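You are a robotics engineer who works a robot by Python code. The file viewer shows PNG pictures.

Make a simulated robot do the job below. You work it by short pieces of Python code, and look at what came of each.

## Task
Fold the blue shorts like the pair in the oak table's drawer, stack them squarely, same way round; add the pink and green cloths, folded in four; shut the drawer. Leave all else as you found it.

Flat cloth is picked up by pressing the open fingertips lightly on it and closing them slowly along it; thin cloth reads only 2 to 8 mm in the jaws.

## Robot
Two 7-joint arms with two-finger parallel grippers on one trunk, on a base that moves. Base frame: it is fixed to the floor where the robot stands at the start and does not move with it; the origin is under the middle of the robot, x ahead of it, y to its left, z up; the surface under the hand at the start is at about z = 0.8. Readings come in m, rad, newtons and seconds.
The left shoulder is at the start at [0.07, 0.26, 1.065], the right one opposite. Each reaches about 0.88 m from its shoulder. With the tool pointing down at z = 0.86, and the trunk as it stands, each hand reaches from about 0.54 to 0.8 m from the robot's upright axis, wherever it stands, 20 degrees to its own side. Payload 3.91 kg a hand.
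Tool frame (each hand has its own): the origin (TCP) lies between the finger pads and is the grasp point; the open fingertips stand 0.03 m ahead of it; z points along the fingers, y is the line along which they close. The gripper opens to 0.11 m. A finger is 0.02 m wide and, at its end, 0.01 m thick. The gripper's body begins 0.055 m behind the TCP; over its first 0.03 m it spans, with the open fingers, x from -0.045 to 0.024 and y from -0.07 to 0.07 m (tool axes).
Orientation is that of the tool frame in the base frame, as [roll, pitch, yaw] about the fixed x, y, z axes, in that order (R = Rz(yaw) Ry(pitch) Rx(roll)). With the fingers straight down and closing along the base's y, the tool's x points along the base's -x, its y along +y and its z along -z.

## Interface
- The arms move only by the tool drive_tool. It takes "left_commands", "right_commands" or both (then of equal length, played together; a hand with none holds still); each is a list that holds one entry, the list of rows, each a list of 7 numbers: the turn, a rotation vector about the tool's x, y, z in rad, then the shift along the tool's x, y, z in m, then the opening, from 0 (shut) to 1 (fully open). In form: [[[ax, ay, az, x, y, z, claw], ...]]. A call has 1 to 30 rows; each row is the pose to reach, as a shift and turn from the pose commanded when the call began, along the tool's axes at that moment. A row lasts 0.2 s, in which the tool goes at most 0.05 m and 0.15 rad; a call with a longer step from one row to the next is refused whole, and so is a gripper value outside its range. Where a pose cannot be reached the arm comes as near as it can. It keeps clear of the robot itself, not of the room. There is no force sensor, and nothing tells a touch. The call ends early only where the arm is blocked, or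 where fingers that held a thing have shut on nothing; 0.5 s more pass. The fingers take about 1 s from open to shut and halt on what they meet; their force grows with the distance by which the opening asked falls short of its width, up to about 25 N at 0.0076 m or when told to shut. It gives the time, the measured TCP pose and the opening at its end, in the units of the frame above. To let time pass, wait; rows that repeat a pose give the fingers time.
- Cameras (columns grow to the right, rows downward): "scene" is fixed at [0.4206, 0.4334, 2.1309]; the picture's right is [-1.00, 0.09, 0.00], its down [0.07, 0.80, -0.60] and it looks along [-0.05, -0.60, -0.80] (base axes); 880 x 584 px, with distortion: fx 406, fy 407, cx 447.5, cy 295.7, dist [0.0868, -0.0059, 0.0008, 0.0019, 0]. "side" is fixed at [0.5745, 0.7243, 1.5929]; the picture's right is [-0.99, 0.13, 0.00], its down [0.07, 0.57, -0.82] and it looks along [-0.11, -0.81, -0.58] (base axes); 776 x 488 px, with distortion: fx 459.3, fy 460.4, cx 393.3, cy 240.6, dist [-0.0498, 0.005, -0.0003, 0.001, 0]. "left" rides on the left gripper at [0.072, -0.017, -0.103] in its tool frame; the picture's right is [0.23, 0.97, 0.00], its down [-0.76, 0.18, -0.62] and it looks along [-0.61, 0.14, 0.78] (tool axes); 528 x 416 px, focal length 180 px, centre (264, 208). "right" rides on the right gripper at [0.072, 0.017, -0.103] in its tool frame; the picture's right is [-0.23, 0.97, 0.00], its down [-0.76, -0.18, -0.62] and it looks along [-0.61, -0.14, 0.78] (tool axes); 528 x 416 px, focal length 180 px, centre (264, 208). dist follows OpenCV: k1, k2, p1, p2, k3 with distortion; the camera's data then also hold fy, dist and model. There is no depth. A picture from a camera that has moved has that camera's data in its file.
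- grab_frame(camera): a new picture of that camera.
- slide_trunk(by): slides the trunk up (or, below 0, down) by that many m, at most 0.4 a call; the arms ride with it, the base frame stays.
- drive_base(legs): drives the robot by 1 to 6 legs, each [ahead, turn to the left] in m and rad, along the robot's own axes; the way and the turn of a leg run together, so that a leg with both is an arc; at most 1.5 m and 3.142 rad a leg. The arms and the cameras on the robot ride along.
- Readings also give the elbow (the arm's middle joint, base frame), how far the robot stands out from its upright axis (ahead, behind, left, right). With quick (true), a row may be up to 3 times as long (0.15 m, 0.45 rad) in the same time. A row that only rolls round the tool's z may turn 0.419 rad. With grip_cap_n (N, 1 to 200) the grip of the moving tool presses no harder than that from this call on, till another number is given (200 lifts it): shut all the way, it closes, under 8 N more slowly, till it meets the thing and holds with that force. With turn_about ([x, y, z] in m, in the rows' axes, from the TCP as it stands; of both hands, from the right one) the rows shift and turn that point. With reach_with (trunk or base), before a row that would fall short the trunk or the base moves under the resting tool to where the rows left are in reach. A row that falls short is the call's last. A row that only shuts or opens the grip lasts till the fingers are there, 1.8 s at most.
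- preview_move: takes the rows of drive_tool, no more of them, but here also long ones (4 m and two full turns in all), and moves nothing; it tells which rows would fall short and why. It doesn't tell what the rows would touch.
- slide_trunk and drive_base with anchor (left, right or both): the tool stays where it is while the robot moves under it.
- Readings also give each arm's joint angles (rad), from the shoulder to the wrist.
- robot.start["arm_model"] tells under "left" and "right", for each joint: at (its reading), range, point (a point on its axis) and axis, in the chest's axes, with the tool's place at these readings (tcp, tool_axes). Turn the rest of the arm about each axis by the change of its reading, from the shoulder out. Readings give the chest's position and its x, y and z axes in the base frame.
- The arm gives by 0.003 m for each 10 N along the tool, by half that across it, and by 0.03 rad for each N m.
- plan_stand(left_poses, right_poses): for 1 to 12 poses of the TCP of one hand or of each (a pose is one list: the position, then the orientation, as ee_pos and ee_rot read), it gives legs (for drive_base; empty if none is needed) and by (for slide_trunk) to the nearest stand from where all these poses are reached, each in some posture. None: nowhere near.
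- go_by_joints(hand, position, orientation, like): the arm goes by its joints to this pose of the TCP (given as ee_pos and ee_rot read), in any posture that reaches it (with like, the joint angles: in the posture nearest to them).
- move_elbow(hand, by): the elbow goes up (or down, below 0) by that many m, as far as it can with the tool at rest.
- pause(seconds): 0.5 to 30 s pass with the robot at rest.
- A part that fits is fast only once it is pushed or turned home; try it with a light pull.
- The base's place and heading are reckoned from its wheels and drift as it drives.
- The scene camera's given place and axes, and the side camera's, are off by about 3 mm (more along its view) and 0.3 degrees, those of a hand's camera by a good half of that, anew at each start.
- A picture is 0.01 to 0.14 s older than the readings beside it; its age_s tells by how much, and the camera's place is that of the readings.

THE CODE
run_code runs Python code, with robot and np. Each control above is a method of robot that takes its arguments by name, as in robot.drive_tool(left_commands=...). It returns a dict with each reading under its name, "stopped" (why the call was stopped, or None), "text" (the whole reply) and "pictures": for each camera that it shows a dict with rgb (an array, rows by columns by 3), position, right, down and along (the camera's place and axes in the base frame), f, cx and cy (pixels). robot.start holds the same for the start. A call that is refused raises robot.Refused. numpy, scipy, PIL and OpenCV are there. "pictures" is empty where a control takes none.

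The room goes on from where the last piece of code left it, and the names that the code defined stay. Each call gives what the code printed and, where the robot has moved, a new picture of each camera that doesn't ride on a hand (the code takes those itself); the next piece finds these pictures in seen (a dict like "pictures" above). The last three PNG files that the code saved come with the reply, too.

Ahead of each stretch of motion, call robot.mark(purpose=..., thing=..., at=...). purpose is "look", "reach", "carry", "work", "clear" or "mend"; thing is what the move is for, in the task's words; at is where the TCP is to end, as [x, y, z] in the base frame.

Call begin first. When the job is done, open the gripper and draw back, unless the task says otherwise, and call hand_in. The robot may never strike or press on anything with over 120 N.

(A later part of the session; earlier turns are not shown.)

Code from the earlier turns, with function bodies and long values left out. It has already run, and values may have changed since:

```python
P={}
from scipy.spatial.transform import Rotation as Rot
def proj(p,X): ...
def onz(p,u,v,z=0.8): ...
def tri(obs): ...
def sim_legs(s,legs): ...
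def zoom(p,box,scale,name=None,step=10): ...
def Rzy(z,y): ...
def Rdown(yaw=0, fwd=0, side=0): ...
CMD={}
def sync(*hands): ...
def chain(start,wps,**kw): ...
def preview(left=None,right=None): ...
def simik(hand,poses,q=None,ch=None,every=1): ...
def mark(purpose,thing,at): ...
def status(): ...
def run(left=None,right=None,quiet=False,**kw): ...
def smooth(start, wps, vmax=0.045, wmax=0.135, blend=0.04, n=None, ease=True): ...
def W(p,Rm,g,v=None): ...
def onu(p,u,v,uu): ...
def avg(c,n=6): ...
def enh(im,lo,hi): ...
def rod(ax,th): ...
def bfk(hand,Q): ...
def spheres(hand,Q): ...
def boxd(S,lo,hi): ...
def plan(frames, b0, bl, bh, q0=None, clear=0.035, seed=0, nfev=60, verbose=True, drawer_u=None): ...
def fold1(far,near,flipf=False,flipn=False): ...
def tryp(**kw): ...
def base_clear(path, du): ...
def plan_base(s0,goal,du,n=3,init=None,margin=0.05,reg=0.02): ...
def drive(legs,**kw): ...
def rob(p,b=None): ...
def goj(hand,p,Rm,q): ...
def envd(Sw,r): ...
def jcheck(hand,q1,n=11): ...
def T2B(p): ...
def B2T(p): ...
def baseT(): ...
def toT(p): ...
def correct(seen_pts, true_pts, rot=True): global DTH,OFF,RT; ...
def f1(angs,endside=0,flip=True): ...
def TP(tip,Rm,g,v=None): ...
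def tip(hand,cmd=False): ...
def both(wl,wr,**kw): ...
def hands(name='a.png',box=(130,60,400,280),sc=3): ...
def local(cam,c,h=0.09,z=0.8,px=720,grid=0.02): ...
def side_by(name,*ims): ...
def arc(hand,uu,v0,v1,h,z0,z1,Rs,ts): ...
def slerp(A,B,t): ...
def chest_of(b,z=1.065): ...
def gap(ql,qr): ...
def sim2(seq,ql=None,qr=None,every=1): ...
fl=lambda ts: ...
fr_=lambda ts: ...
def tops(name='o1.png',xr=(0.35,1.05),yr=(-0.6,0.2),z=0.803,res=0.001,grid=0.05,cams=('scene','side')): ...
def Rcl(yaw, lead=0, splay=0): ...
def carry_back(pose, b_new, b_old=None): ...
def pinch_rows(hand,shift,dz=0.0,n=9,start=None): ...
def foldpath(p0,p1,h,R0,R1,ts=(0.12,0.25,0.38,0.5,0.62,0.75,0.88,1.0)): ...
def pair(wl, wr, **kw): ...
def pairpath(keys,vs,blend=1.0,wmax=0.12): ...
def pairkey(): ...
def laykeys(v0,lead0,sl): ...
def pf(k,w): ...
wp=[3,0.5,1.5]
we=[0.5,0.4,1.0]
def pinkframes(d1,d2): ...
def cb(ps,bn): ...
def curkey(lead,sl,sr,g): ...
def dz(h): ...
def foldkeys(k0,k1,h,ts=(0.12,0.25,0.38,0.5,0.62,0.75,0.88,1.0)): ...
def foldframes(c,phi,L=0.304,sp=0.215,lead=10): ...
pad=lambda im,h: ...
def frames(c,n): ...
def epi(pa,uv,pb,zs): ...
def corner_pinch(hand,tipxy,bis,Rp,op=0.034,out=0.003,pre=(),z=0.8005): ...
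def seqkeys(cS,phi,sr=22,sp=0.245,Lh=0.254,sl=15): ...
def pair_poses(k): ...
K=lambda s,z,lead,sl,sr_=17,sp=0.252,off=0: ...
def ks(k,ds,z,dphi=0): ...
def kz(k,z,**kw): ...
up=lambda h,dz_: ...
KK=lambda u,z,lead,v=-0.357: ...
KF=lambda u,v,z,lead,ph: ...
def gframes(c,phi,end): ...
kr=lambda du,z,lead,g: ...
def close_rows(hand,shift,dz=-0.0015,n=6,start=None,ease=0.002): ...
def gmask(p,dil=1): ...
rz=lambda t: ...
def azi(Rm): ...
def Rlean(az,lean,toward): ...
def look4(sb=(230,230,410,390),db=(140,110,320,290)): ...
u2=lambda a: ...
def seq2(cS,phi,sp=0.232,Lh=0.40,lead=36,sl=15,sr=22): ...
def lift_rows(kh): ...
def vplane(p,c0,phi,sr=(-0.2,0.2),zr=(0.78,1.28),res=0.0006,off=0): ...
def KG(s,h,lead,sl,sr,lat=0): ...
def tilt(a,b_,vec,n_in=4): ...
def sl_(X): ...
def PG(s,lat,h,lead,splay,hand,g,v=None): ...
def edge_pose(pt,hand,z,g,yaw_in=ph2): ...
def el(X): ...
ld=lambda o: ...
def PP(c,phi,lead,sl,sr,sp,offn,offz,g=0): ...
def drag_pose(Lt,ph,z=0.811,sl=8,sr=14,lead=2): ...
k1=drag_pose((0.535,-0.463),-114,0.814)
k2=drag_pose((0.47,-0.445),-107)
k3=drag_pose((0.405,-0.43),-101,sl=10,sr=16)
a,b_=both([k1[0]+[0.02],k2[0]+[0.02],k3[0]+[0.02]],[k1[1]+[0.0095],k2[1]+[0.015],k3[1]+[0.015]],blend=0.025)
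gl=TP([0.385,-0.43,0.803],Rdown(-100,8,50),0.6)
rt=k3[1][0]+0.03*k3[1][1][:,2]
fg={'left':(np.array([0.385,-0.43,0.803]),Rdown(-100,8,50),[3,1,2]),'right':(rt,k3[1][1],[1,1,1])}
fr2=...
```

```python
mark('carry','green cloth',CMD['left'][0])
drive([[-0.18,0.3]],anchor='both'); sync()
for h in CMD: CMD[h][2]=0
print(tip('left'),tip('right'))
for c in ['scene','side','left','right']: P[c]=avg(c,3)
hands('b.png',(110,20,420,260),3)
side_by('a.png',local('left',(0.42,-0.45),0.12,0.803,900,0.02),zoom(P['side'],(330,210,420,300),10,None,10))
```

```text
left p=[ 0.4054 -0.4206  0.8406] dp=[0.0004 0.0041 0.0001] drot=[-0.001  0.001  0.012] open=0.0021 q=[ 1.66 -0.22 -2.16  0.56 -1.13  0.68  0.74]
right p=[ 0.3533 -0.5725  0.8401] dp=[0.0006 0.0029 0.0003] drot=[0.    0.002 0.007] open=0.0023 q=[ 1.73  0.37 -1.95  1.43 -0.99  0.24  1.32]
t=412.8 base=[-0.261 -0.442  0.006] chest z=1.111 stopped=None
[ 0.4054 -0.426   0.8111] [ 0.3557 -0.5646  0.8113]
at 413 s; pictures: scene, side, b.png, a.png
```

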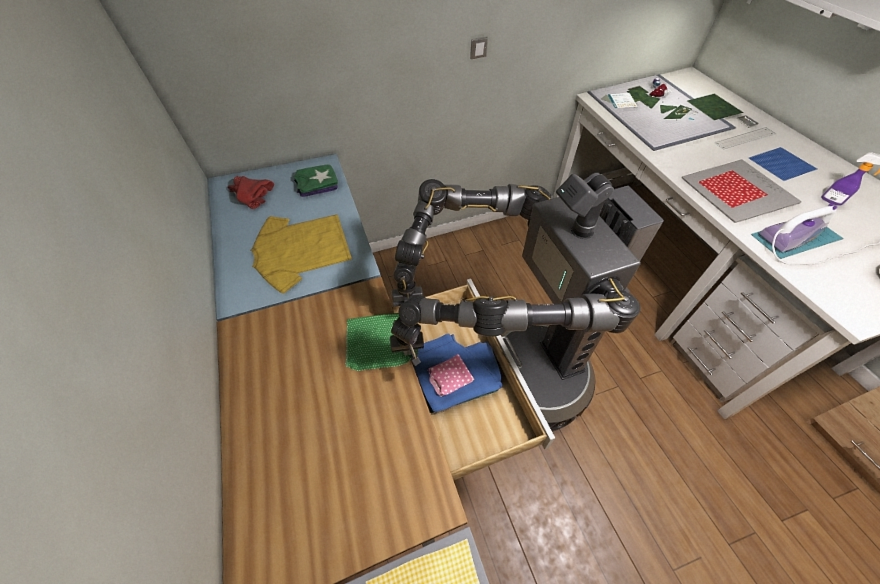

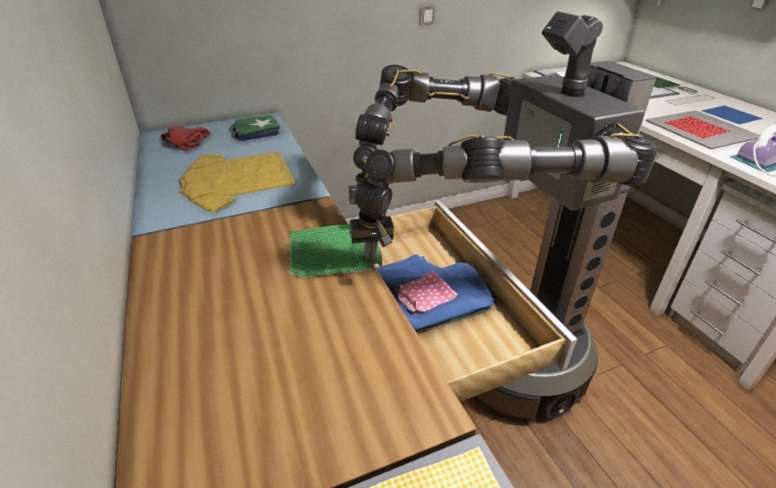

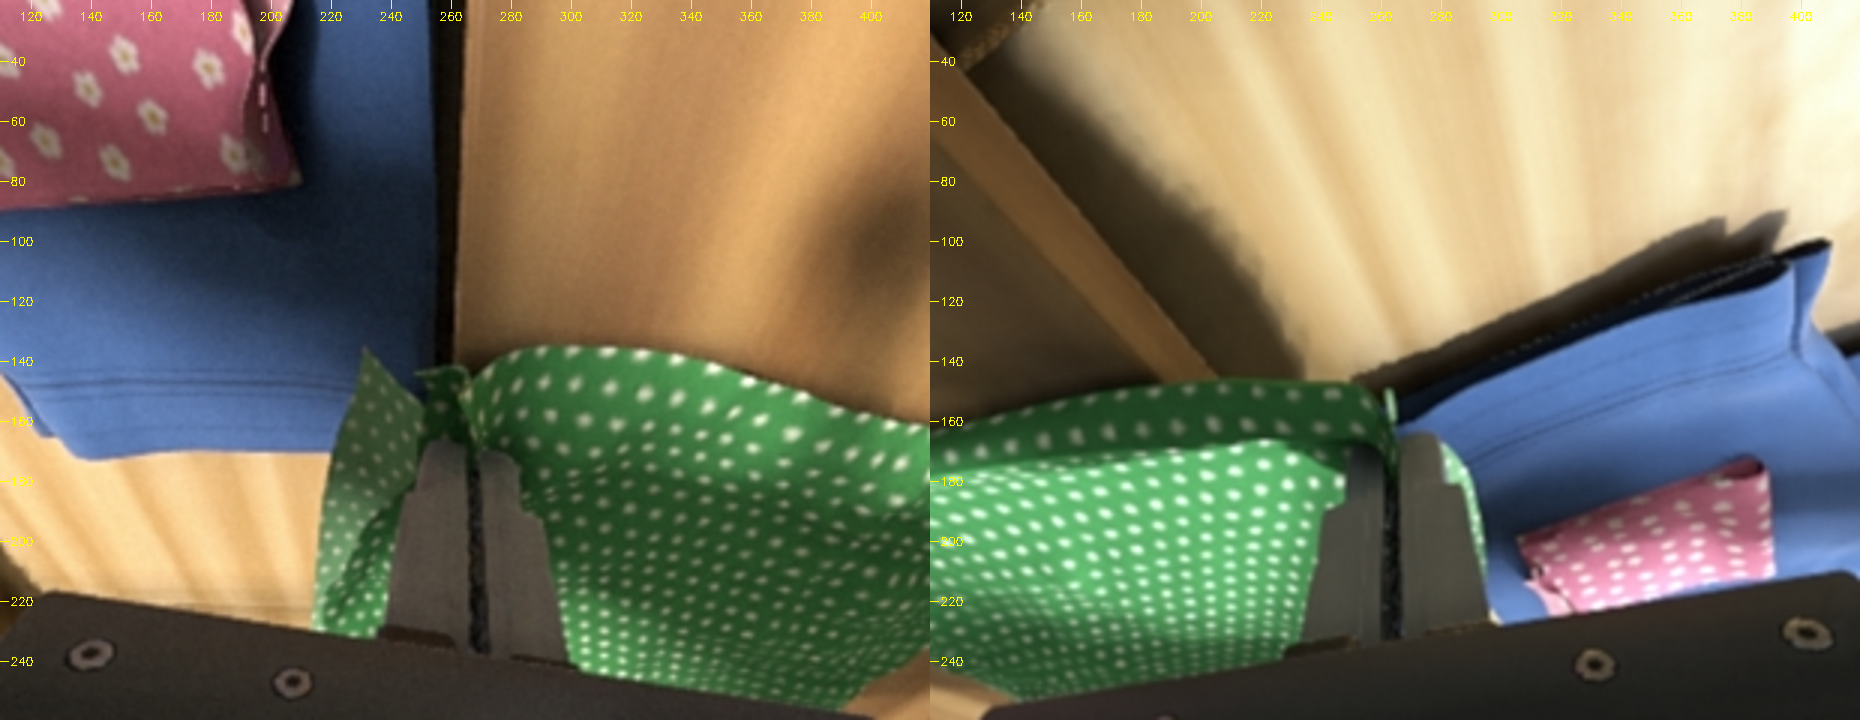

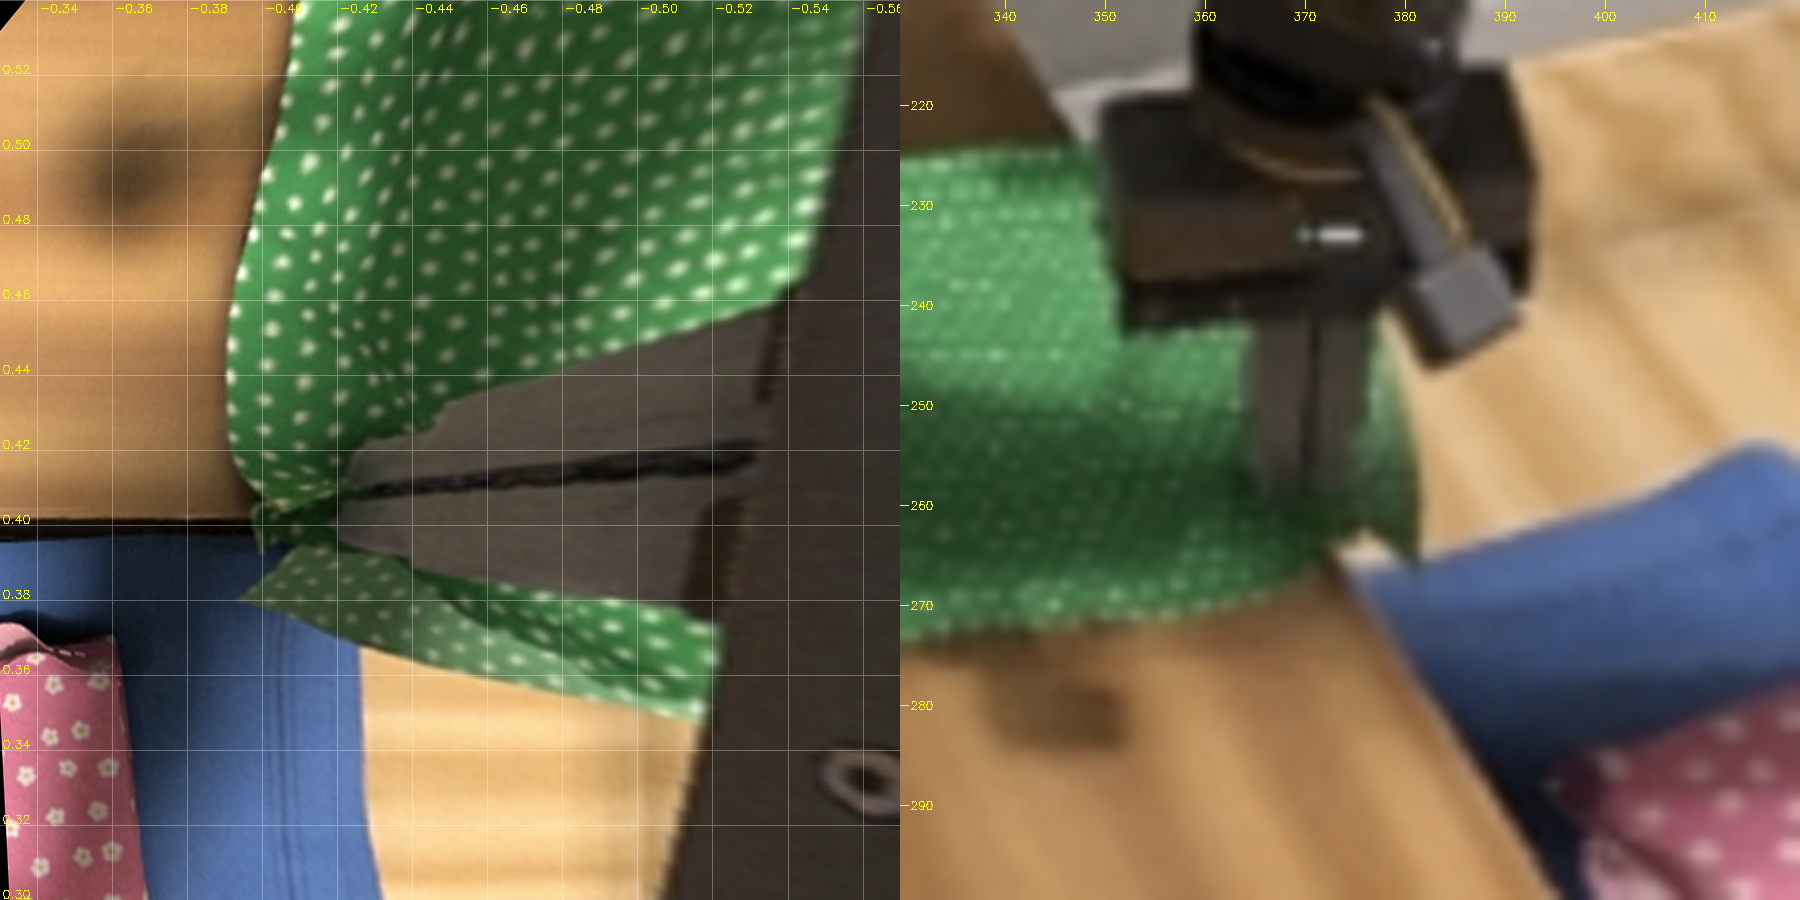

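```python
print(tri([(toT(P['left']),231,135),(toT(P['side']),381.5,266.5)]))
tl=tip('left'); R_=CMD['left'][1]
l1=[CMD['left'][0],R_,0.42]
wl=[TP(tl+[-0.012,0.002,0.012],R_,0.45,0.012),TP([0.365,-0.424,0.865],Rdown(-100,8,18),0.55,0.03),TP([0.325,-0.424,0.852],Rdown(-100,7,42),0.68,0.03)]
a=[l1]+smooth(l1,wl,blend=0.025)
if tryp(left=a+[TP([0.383,-0.44,0.797],Rdown(-100,7,55),0.68)]):
    mark('mend','green cloth',a[-1][0]); run(left=a)
for c in ['scene','side','left','right']: P[c]=avg(c,3)
hands('b.png',(150,20,460,260),3)
side_by('a.png',zoom(P['scene'],(370,310,460,400),10,None,10),zoom(P['side'],(330,210,420,300),10,None,10))
```

```text
(array([ 0.3789, -0.4044,  0.7831]), [array([2.6, 1.2]), array([0.8, 0. ])])
10 every row is in reach
left p=[ 0.3061 -0.4184  0.8742] dp=[ 0.0004 -0.0005  0.0001] drot=[ 0.002 -0.002  0.001] open=0.0758 q=[ 1.67  0.18 -1.8   1.9  -1.19 -0.7   1.53]
right p=[ 0.3536 -0.5726  0.8398] dp=[ 0.0003 -0.0001 -0.0003] drot=[0. 0. 0.] open=0.0023 q=[ 1.73  0.37 -1.95  1.43 -0.99  0.24  1.32]
t=415.7 base=[-0.261 -0.442  0.004] chest z=1.111 stopped=None
at 416 s; pictures: scene, side, b.png, a.png
```

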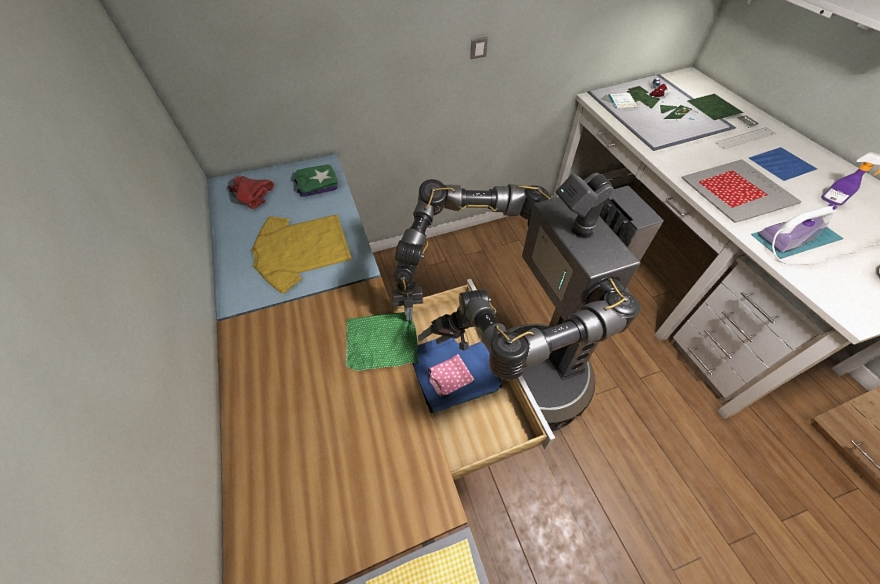

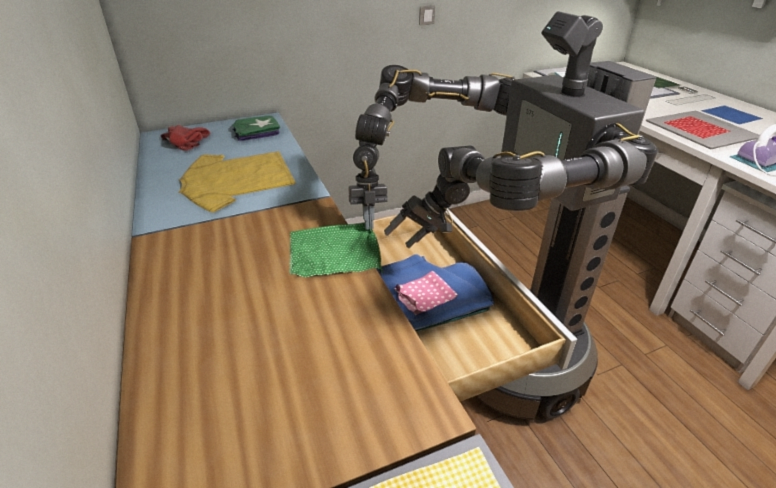

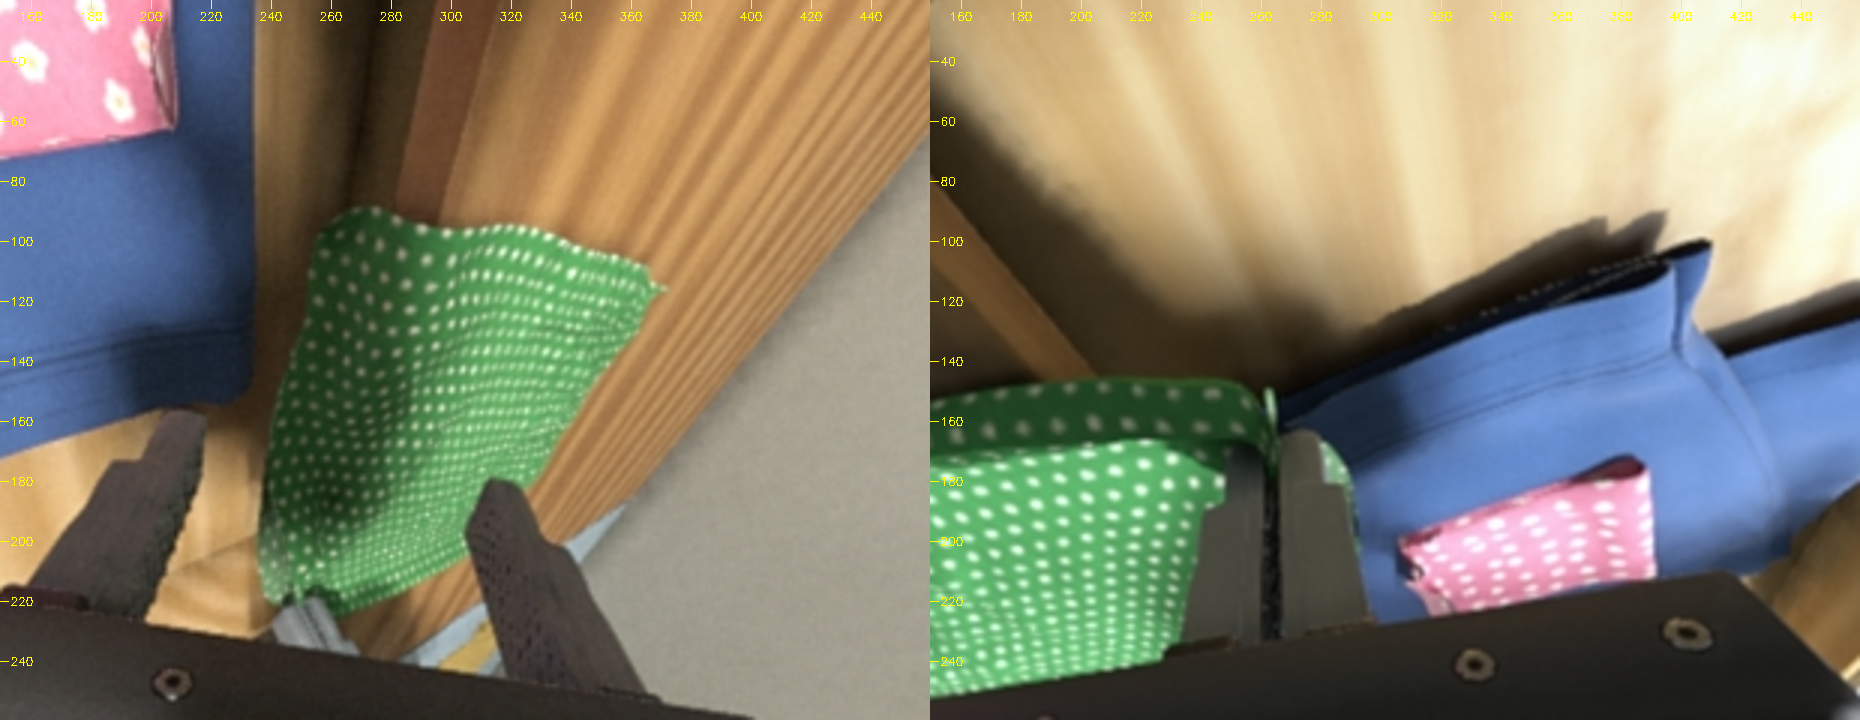

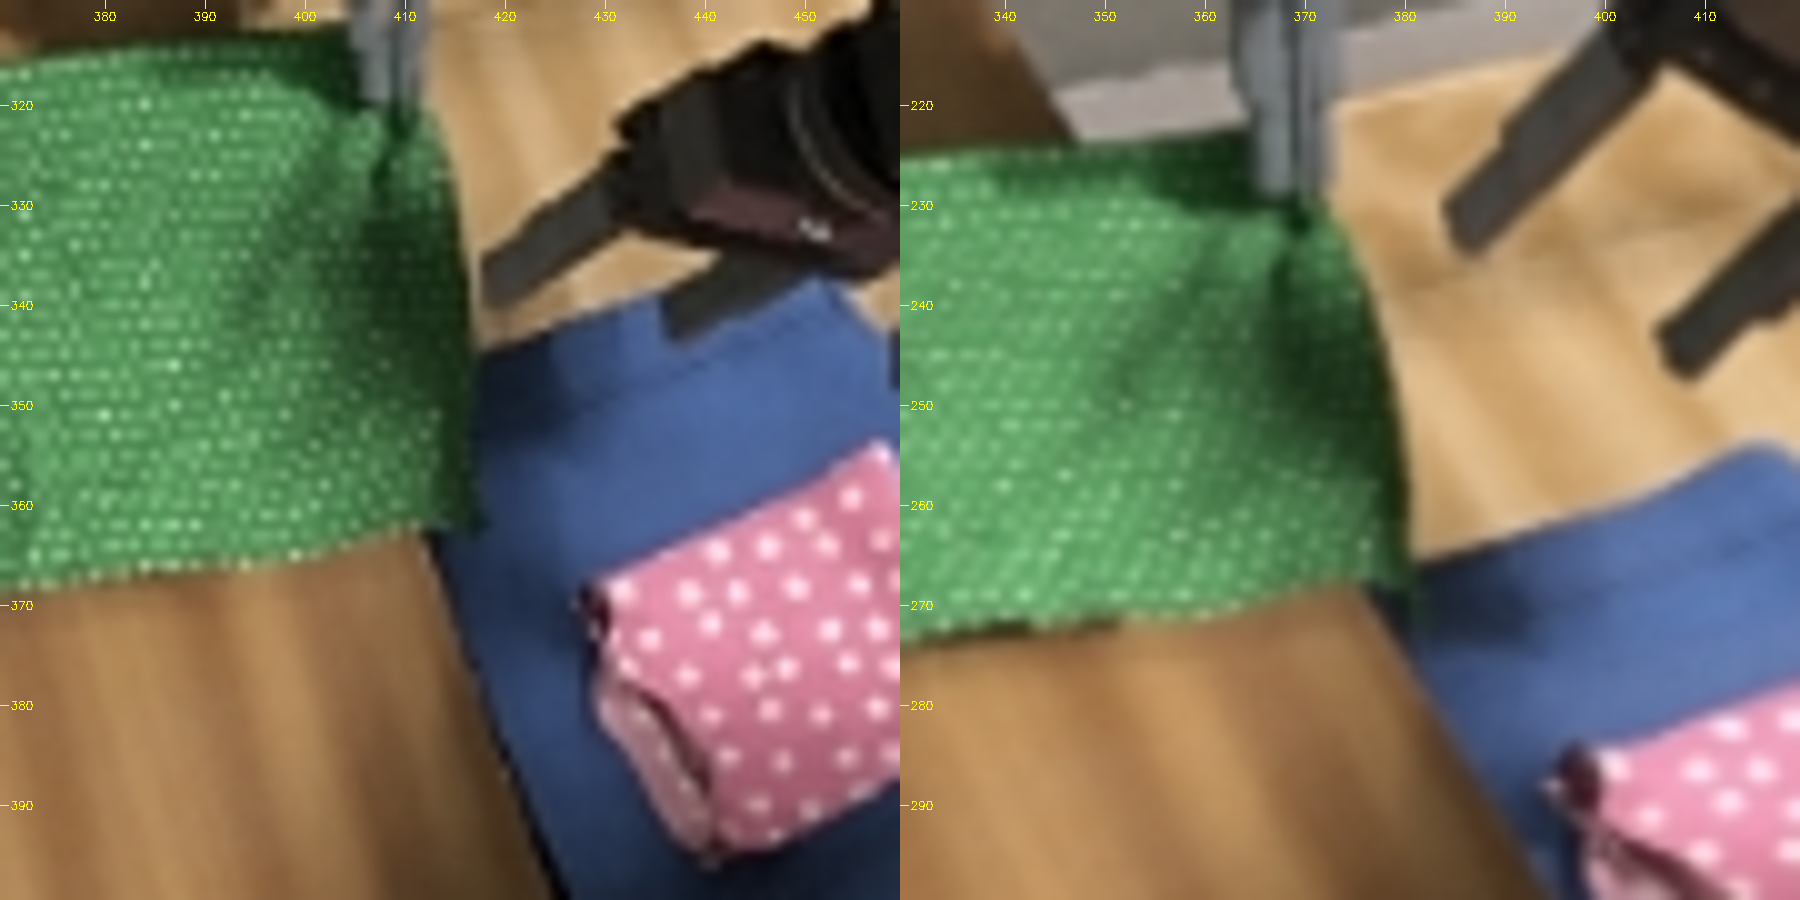

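```python
pl,pr,ps,pc=[toT(P[c]) for c in ['left','right','side','scene']]
print(tri([(pl,255,98),(ps,381,270),(pc,417.5,363.5)]))
sideE=np.array([(381,272),(380.6,260),(379.3,250),(376.8,240),(373,232)]); 
for q in [(255,98),(252,115),(248,130),(244,145),(240,160),(238,175),(236,205)]:
    best=None
    for z in np.arange(0.74,0.82,0.0005):
        X=onz(pl,*q,z); uv=proj(ps,X)[0]; e=uv[0]-np.interp(uv[1],sideE[::-1,1],sideE[::-1,0])
        if best is None or abs(e)<best[0]: best=(abs(e),X,uv)
    print(q,best[1].round(3),best[2].round(1),round(best[0],2))
print('table edge',onz(pl,295,92,0.801),onz(pl,313,0,0.801),pl['position'])
print(proj(ps,tip('left')),proj(ps,tip('right')))
```

```text
(array([ 0.3794, -0.3989,  0.7686]), [array([ 2.2, -0.2]), array([1.9, 1.7]), array([-1. , -1.4])])
(255, 98) [ 0.384 -0.403  0.759] [380.9 273.8] 0.07
(252, 115) [ 0.378 -0.418  0.765] [380.8 268.6] 0.06
(248, 130) [ 0.372 -0.434  0.768] [380.7 264.2] 0.03
(244, 145) [ 0.366 -0.451  0.771] [380.5 259.6] 0.04
(240, 160) [ 0.36  -0.47   0.773] [379.8 254.9] 0.08
(238, 175) [ 0.355 -0.49   0.778] [379.1 249.4] 0.03
(236, 205) [ 0.348 -0.538  0.789] [375.5 237.3] 0.01
table edge [ 0.399  -0.3829  0.801 ] [ 0.3912 -0.3235  0.801 ] [ 0.2398 -0.3248  0.9311]
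[[396.9416 238.5056]] [[369.6654 227.5433]]
at 416 s; pictures: none, as the robot has not moved
```

```python
RS=Rdown(-100,7,68); fS=RS[:,2]; yS=RS[:,1]*np.sign(RS[2,1]); print(fS,yS)
E=np.array([0.3725,-0.432,0.768])
def SP(Pin,w,v=None): return TP(np.array(Pin)+w/2*yS,RS,w/0.11,v)
Pin=E-0.010*yS+0.024*fS; w0=0.075
mid=SP(Pin-0.052*fS+0.004*yS,w0); 
a=smooth(CMD['left'],[mid+[0.03],SP(Pin,w0,0.014)],blend=0.02)
print(Pin,[np.round(x[0]+0.03*x[1][:,2]-x[2]*0.055*x[1][:,1]*np.sign(x[1][2,1]),3).tolist() for x in a])
if tryp(left=a):
    mark('reach','green cloth',a[-1][0]); run(left=a)
for c in ['scene','side','left','right']: P[c]=avg(c,3)
side_by('a.png',zoom(P['left'],(170,60,370,260),4,None,20),zoom(P['side'],(345,220,425,300),10,None,10))
```

```text
[ 0.9052 -0.206  -0.3718] [0.3885 0.0462 0.9203]
[ 0.3903 -0.4374  0.7499] [[0.305, -0.423, 0.817], [0.319, -0.424, 0.801], [0.333, -0.426, 0.785], [0.347, -0.427, 0.772], [0.359, -0.43, 0.766], [0.371, -0.433, 0.76], [0.383, -0.436, 0.754], [0.39, -0.437, 0.75]]
8 every row is in reach
left p=[ 0.3781 -0.4295  0.7958] dp=[0.0004 0.     0.0003] drot=[ 0.     0.    -0.003] open=0.0758 q=[ 1.62 -0.01 -2.4   1.64 -0.34 -1.15  1.26]
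right p=[ 0.3536 -0.5726  0.8399] dp=[ 0.0003 -0.0001 -0.0002] drot=[0. 0. 0.] open=0.0023 q=[ 1.73  0.37 -1.95  1.43 -0.99  0.24  1.32]
t=417.8 base=[-0.261 -0.442  0.004] chest z=1.111 stopped=None
at 418 s; pictures: scene, side, a.png
```

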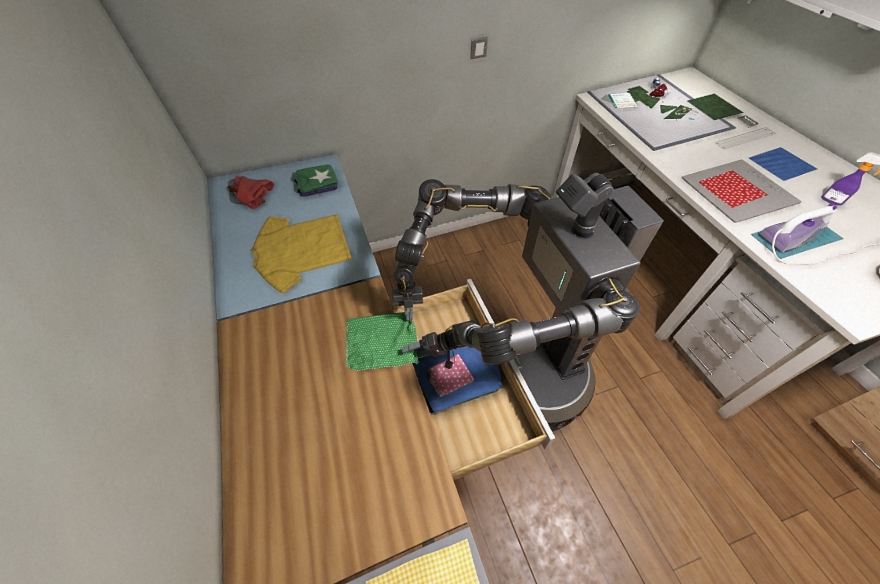

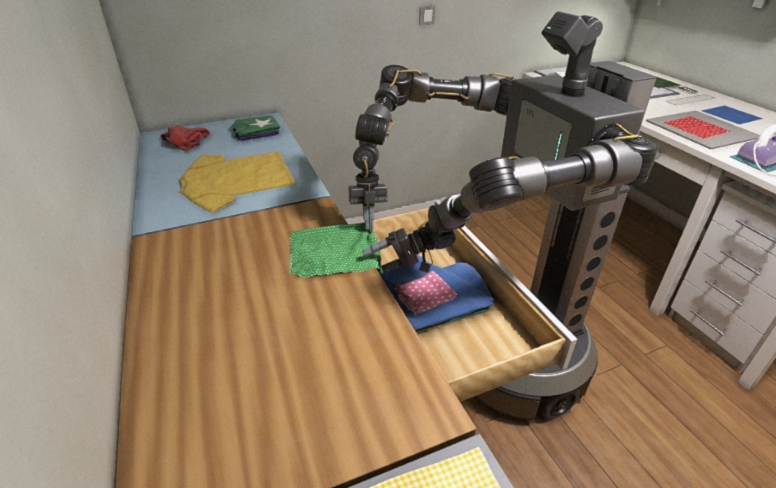

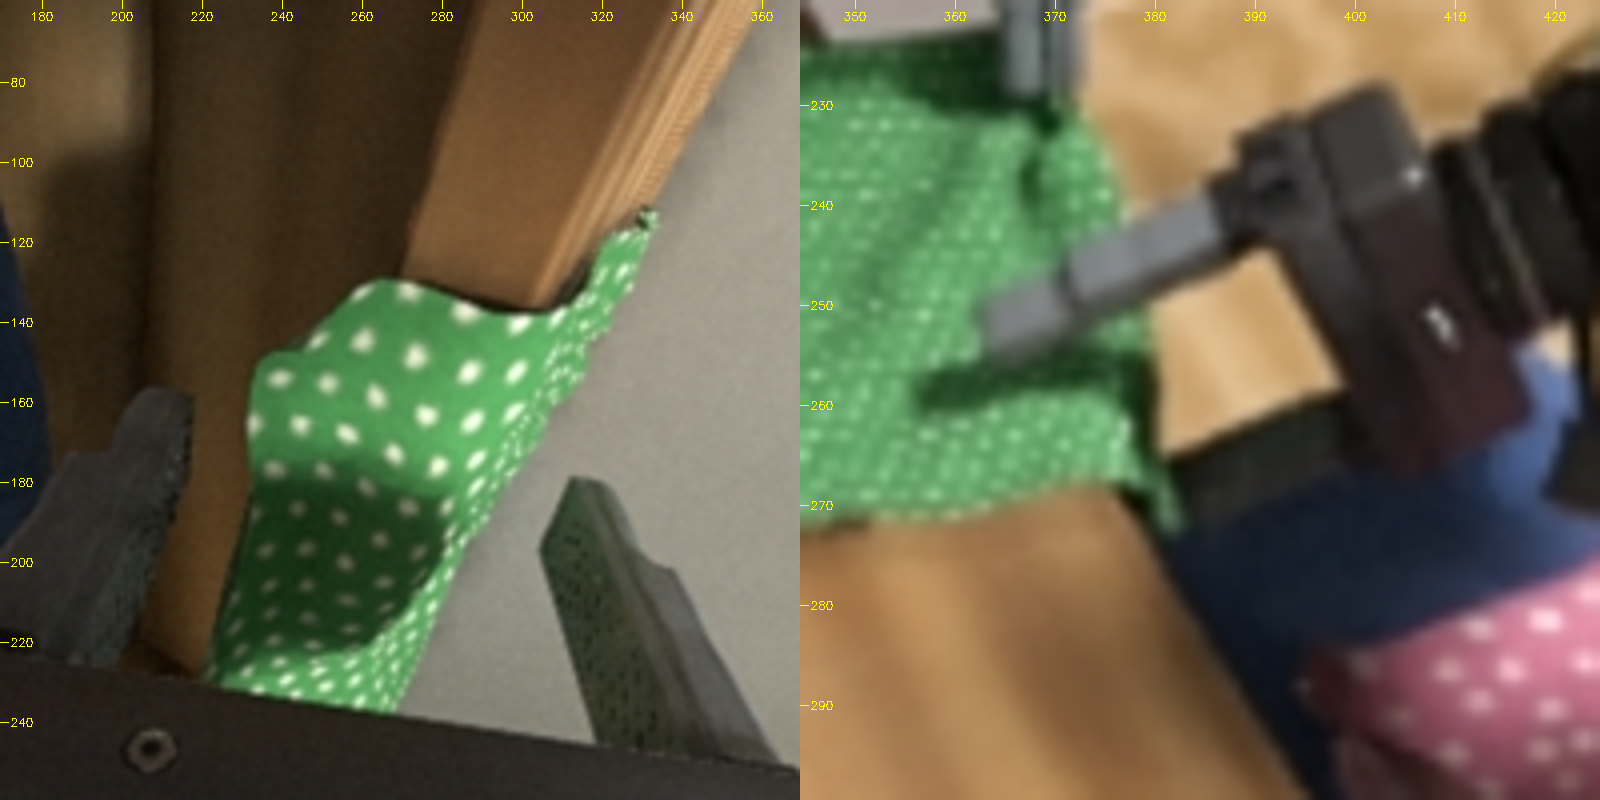

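```python
pl2=toT(P['left'])
print(tri([(pl,255,98),(pl2,234,150)]))
e2=np.array([(234,150),(232,165),(233,185),(228,205),(222,225),(219,235)])
for q in [(252,115),(248,130),(244,145),(240,160)]:
    best=None
    for z in np.arange(0.74,0.82,0.0005):
        X=onz(pl,*q,z); uv=proj(pl2,X)[0]; e=uv[0]-np.interp(uv[1],e2[:,1],e2[:,0])
        if best is None or abs(e)<best[0]: best=(abs(e),X,uv)
    X=best[1]; print(q,X.round(4),best[2].round(1),round(best[0],2),'depth',round(float((Pin-X)@fS),4),'above finger',round(float((X-Pin)@yS),4),'lateral',round(float((X-Pin)@RS[:,0]),4))
```

```text
(array([ 0.374 , -0.3987,  0.7704]), [array([-0.7,  0.7]), array([ 1.1, -1.4])])
(252, 115) [ 0.3723 -0.4145  0.772 ] [232.2 172.2] 0.16 depth 0.0293 above finger 0.0144 lateral 0.0165
(248, 130) [ 0.3649 -0.428   0.777 ] [230.  196.6] 0.12 depth 0.035 above finger 0.0155 lateral 0.0015
(244, 145) [ 0.361  -0.4458  0.7775] [224.5 216.2] 0.12 depth 0.0351 above finger 0.0136 lateral -0.0167
(240, 160) [ 0.357  -0.4663  0.7775] [219.  234.2] 0.19 depth 0.0345 above finger 0.0111 lateral -0.0373
at 418 s; pictures: none, as the robot has not moved
```

```python
kp=np.array([[0.3903,0.7499,0.075],[0.392,0.763,0.060],[0.3875,0.777,0.040],[0.384,0.791,0.020],[0.383,0.8035,0.0]])
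rl=[]
for t in np.linspace(0,4,11)[1:]:
    uu,zz,w=[np.interp(t,range(5),kp[:,j]) for j in range(3)]
    vv=-0.4374+(0.3903-uu)*0.18+(zz-0.7499)*0.10
    rl.append(SP([uu,vv,zz],w))
rl.append(rl[-1])
if tryp(left=rl): run(left=rl)
for c in ['scene','side','left','right']: P[c]=avg(c,3)
side_by('a.png',zoom(P['left'],(170,60,370,260),4,None,20),zoom(P['side'],(345,220,425,300),10,None,10))
print(tip('left'),tip('right'))
```

```text
11 every row is in reach
left p=[ 0.3562 -0.4254  0.8152] dp=[ 0.0004 -0.0009  0.0005] drot=[ 0.001  0.003 -0.003] open=0.0023 q=[ 1.61  0.07 -2.27  1.76 -0.42 -1.23  1.21]
right p=[ 0.3536 -0.5726  0.8398] dp=[ 0.0003 -0.0001 -0.0003] drot=[0. 0. 0.] open=0.0023 q=[ 1.73  0.37 -1.95  1.43 -0.99  0.24  1.32]
t=420.1 base=[-0.261 -0.442  0.004] chest z=1.110 stopped=None
[ 0.3833 -0.4317  0.804 ] [ 0.356  -0.5646  0.811 ]
at 420 s; pictures: scene, side, a.png
```

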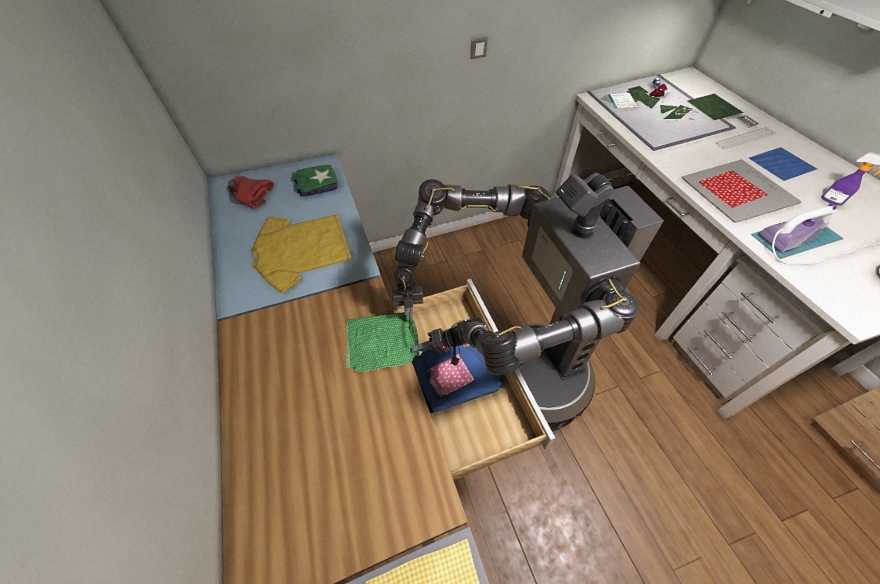

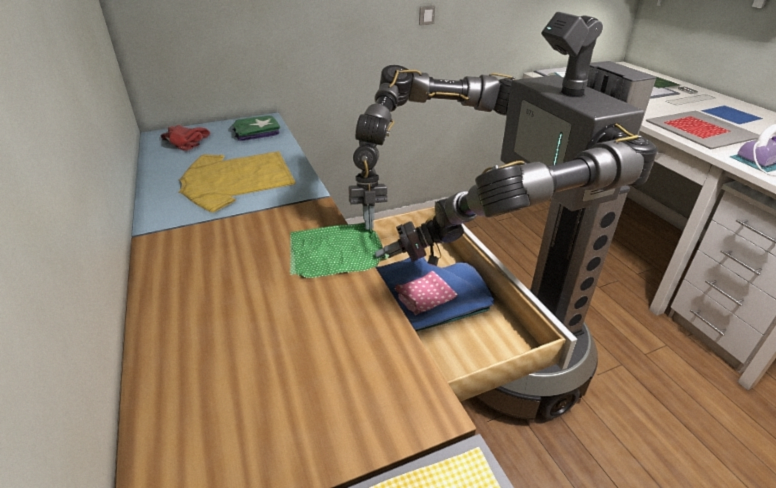

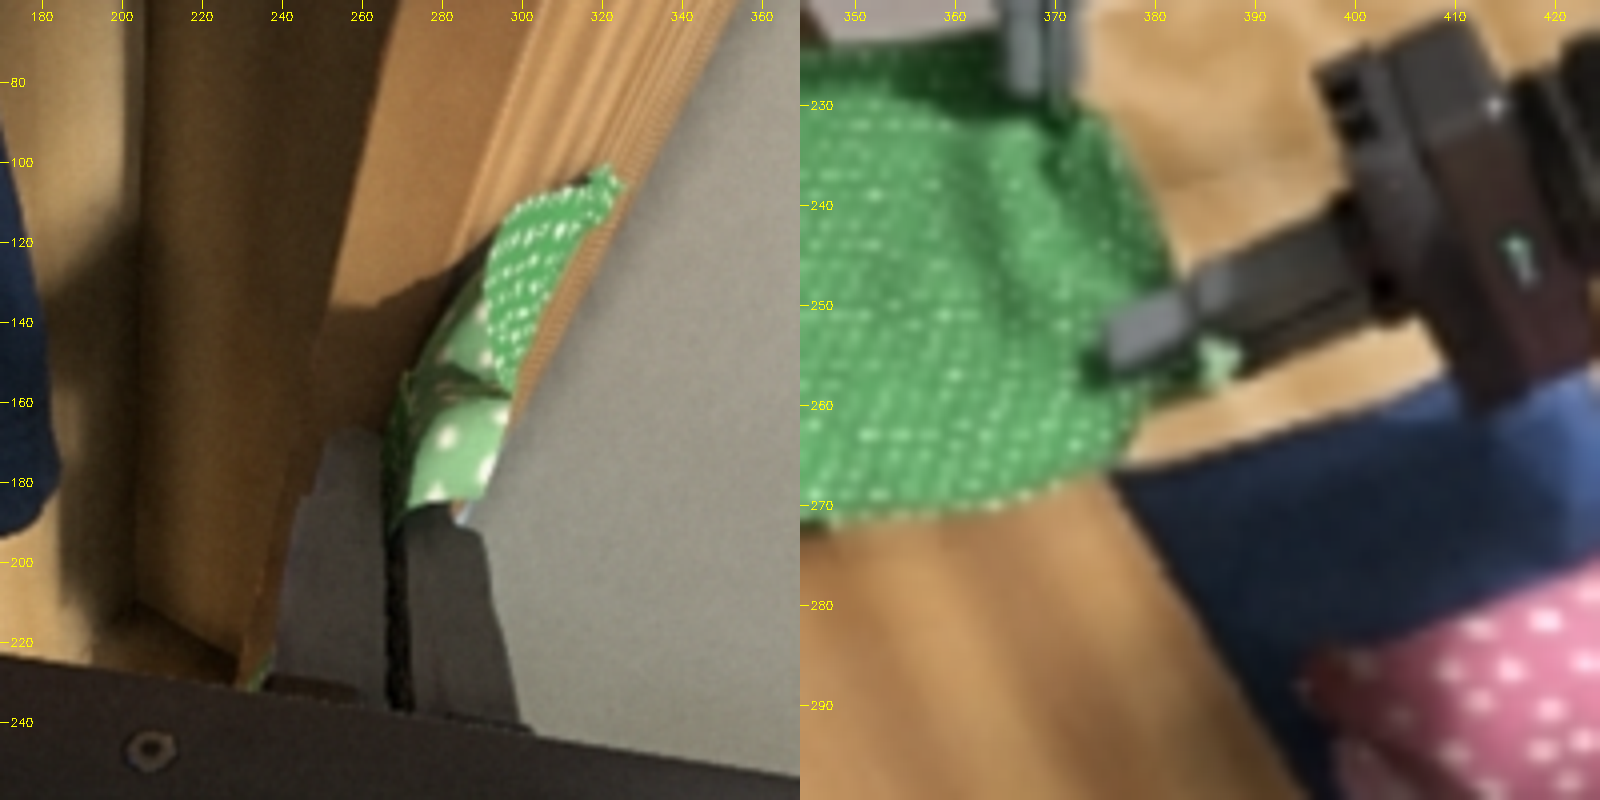

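```python
sp=0.137
def PQ(c,phi,leadL,leadR,sl=12,sr=14,sp=sp,g=0):
    d=u2(phi); c=np.array(c,float)
    return TP(c-d*sp/2,Rdown(phi,sl,leadL),g),TP(c+d*sp/2,Rdown(phi+180,sr,-leadR),g)
ks=[PQ([0.372,-0.497,0.86],-101,50,8,8,15,0.136),PQ([0.385,-0.485,0.98],-99,28,16,10,14),PQ([0.378,-0.44,1.062],-95,18,18),PQ([0.345,-0.345,1.066],-89,14,14)]
a,b_=both([k[0]+[0.03] for k in ks],[k[1]+[0.03] for k in ks],blend=0.035)
print([round(float(np.linalg.norm(x[0]+0.03*x[1][:,2]-y[0]-0.03*y[1][:,2])),3) for x,y in zip(a,b_)])
print([np.round(x[0]+0.03*x[1][:,2]-y[0]-0.03*y[1][:,2],3)[2] for x,y in zip(a,b_)])
def track(keys,vs,blend=1.0):
    # both hands on one time base; key = [u,v,z,phi,leadL,leadR,splayL,splayR,spacing,g,dzL]
    keys=[np.array(k,float) for k in keys]; D=[keys[0]]
    def ps(k):
        A,B=PQ(k[:3],*k[3:10]); A[0][2]+=k[10]/2; B[0][2]-=k[10]/2; return A,B
    for a,c,v in zip(keys[:-1],keys[1:],vs):
        T=max(max(np.linalg.norm(x[0]-y[0])/v,np.linalg.norm(Rot.from_matrix(x[1].T@y[1]).as_rotvec())/0.12) for x,y in zip(ps(a),ps(c))); T=max(T,0.5)
        n=int(np.ceil(20*T)); D+=[a+(c-a)*i/n for i in range(1,n+1)]
    Y=np.array(D); w=int(20*blend); ker=np.hanning(2*w+3)[1:-1]; ker/=ker.sum()
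    Yp=np.vstack([np.repeat(Y[:1],2*w,0),Y,np.repeat(Y[-1:],2*w,0)]); Z=np.stack([np.convolve(Yp[:,j],ker,'valid') for j in range(11)],1)
    n=int(np.ceil((len(Z)-1)/20)); s=np.linspace(0,len(Z)-1,n+1)[1:]
    Zi=np.stack([np.interp(s,np.arange(len(Z)),Z[:,j]) for j in range(11)],1); o=[ps(z) for z in Zi]
    return [p[0] for p in o],[p[1] for p in o]
c0,ph,s0=pairkey()
K1=[[*c0,ph,68,2,7,16,0.1357,0,-0.007],[0.372,-0.497,0.86,-101,50,8,8,15,0.136,0,-0.003],[0.385,-0.485,0.98,-99,28,16,10,14,0.136,0,0],[0.378,-0.44,1.062,-95,18,18,12,14,0.136,0,0],[0.345,-0.345,1.066,-89,14,14,12,14,0.136,0,0]]
a,b_=track(K1,[0.025,0.035,0.035,0.025])
print(np.round(a[0][0]-CMD['left'][0],4),np.round(b_[0][0]-CMD['right'][0],4)); tryp(left=a,right=b_)
```

```text
[0.137, 0.136, 0.136, 0.135, 0.136, 0.136, 0.135, 0.133, 0.133, 0.134, 0.132, 0.133, 0.134, 0.135, 0.137]
[np.float64(-0.008), np.float64(-0.01), np.float64(-0.013), np.float64(-0.013), np.float64(-0.013), np.float64(-0.012), np.float64(-0.011), np.float64(-0.009), np.float64(-0.008), np.float64(-0.006), np.float64(-0.001), np.float64(-0.0), np.float64(-0.0), np.float64(-0.0), np.float64(-0.0)]
[ 0.0008 -0.0001  0.0036] [0.0001 0.0001 0.0022]
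16 every row is in reach
at 420 s; pictures: scene, side
```

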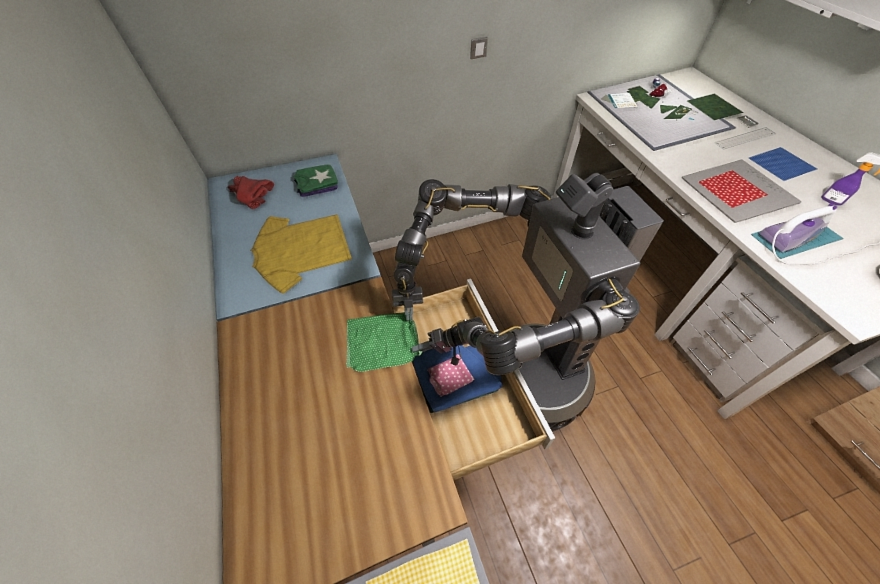

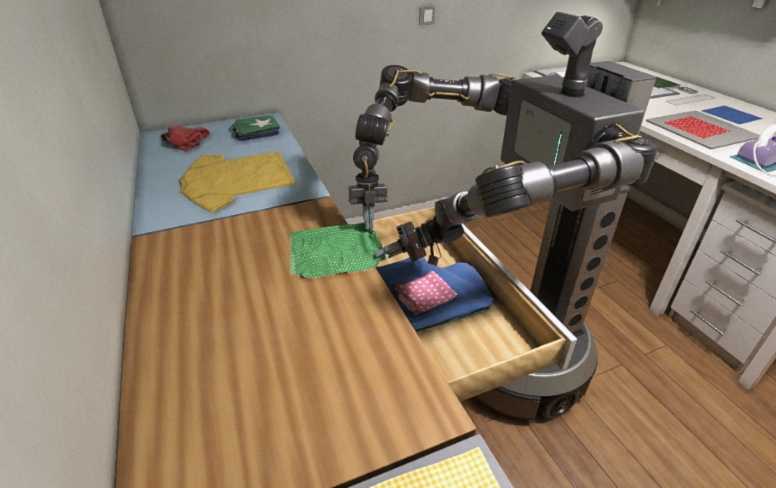

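```python
mark('carry','green cloth',a[-1][0]); run(left=a[:6],right=b_[:6]); rest=(a[6:],b_[6:])
for c in ['scene','side','left','right']: P[c]=avg(c,2)
hands('b.png',(130,20,440,260),3); side_by('a.png',zoom(P['side'],(280,170,420,300),7,None,10))
```

```text
left p=[ 0.373  -0.4164  0.9491] dp=[-0.0004  0.0002  0.0002] drot=[-0.    -0.001 -0.005] open=0.0023 q=[ 1.88  0.19 -1.86  1.66 -1.   -0.32  1.32]
right p=[ 0.3598 -0.5636  0.9553] dp=[-0.0001 -0.0001  0.0001] drot=[ 0.005 -0.001  0.001] open=0.0023 q=[ 1.93  0.38 -1.87  1.56 -1.11  0.17  1.44]
t=421.8 base=[-0.261 -0.442  0.004] chest z=1.111 stopped=None
at 422 s; pictures: scene, side, b.png, a.png
```

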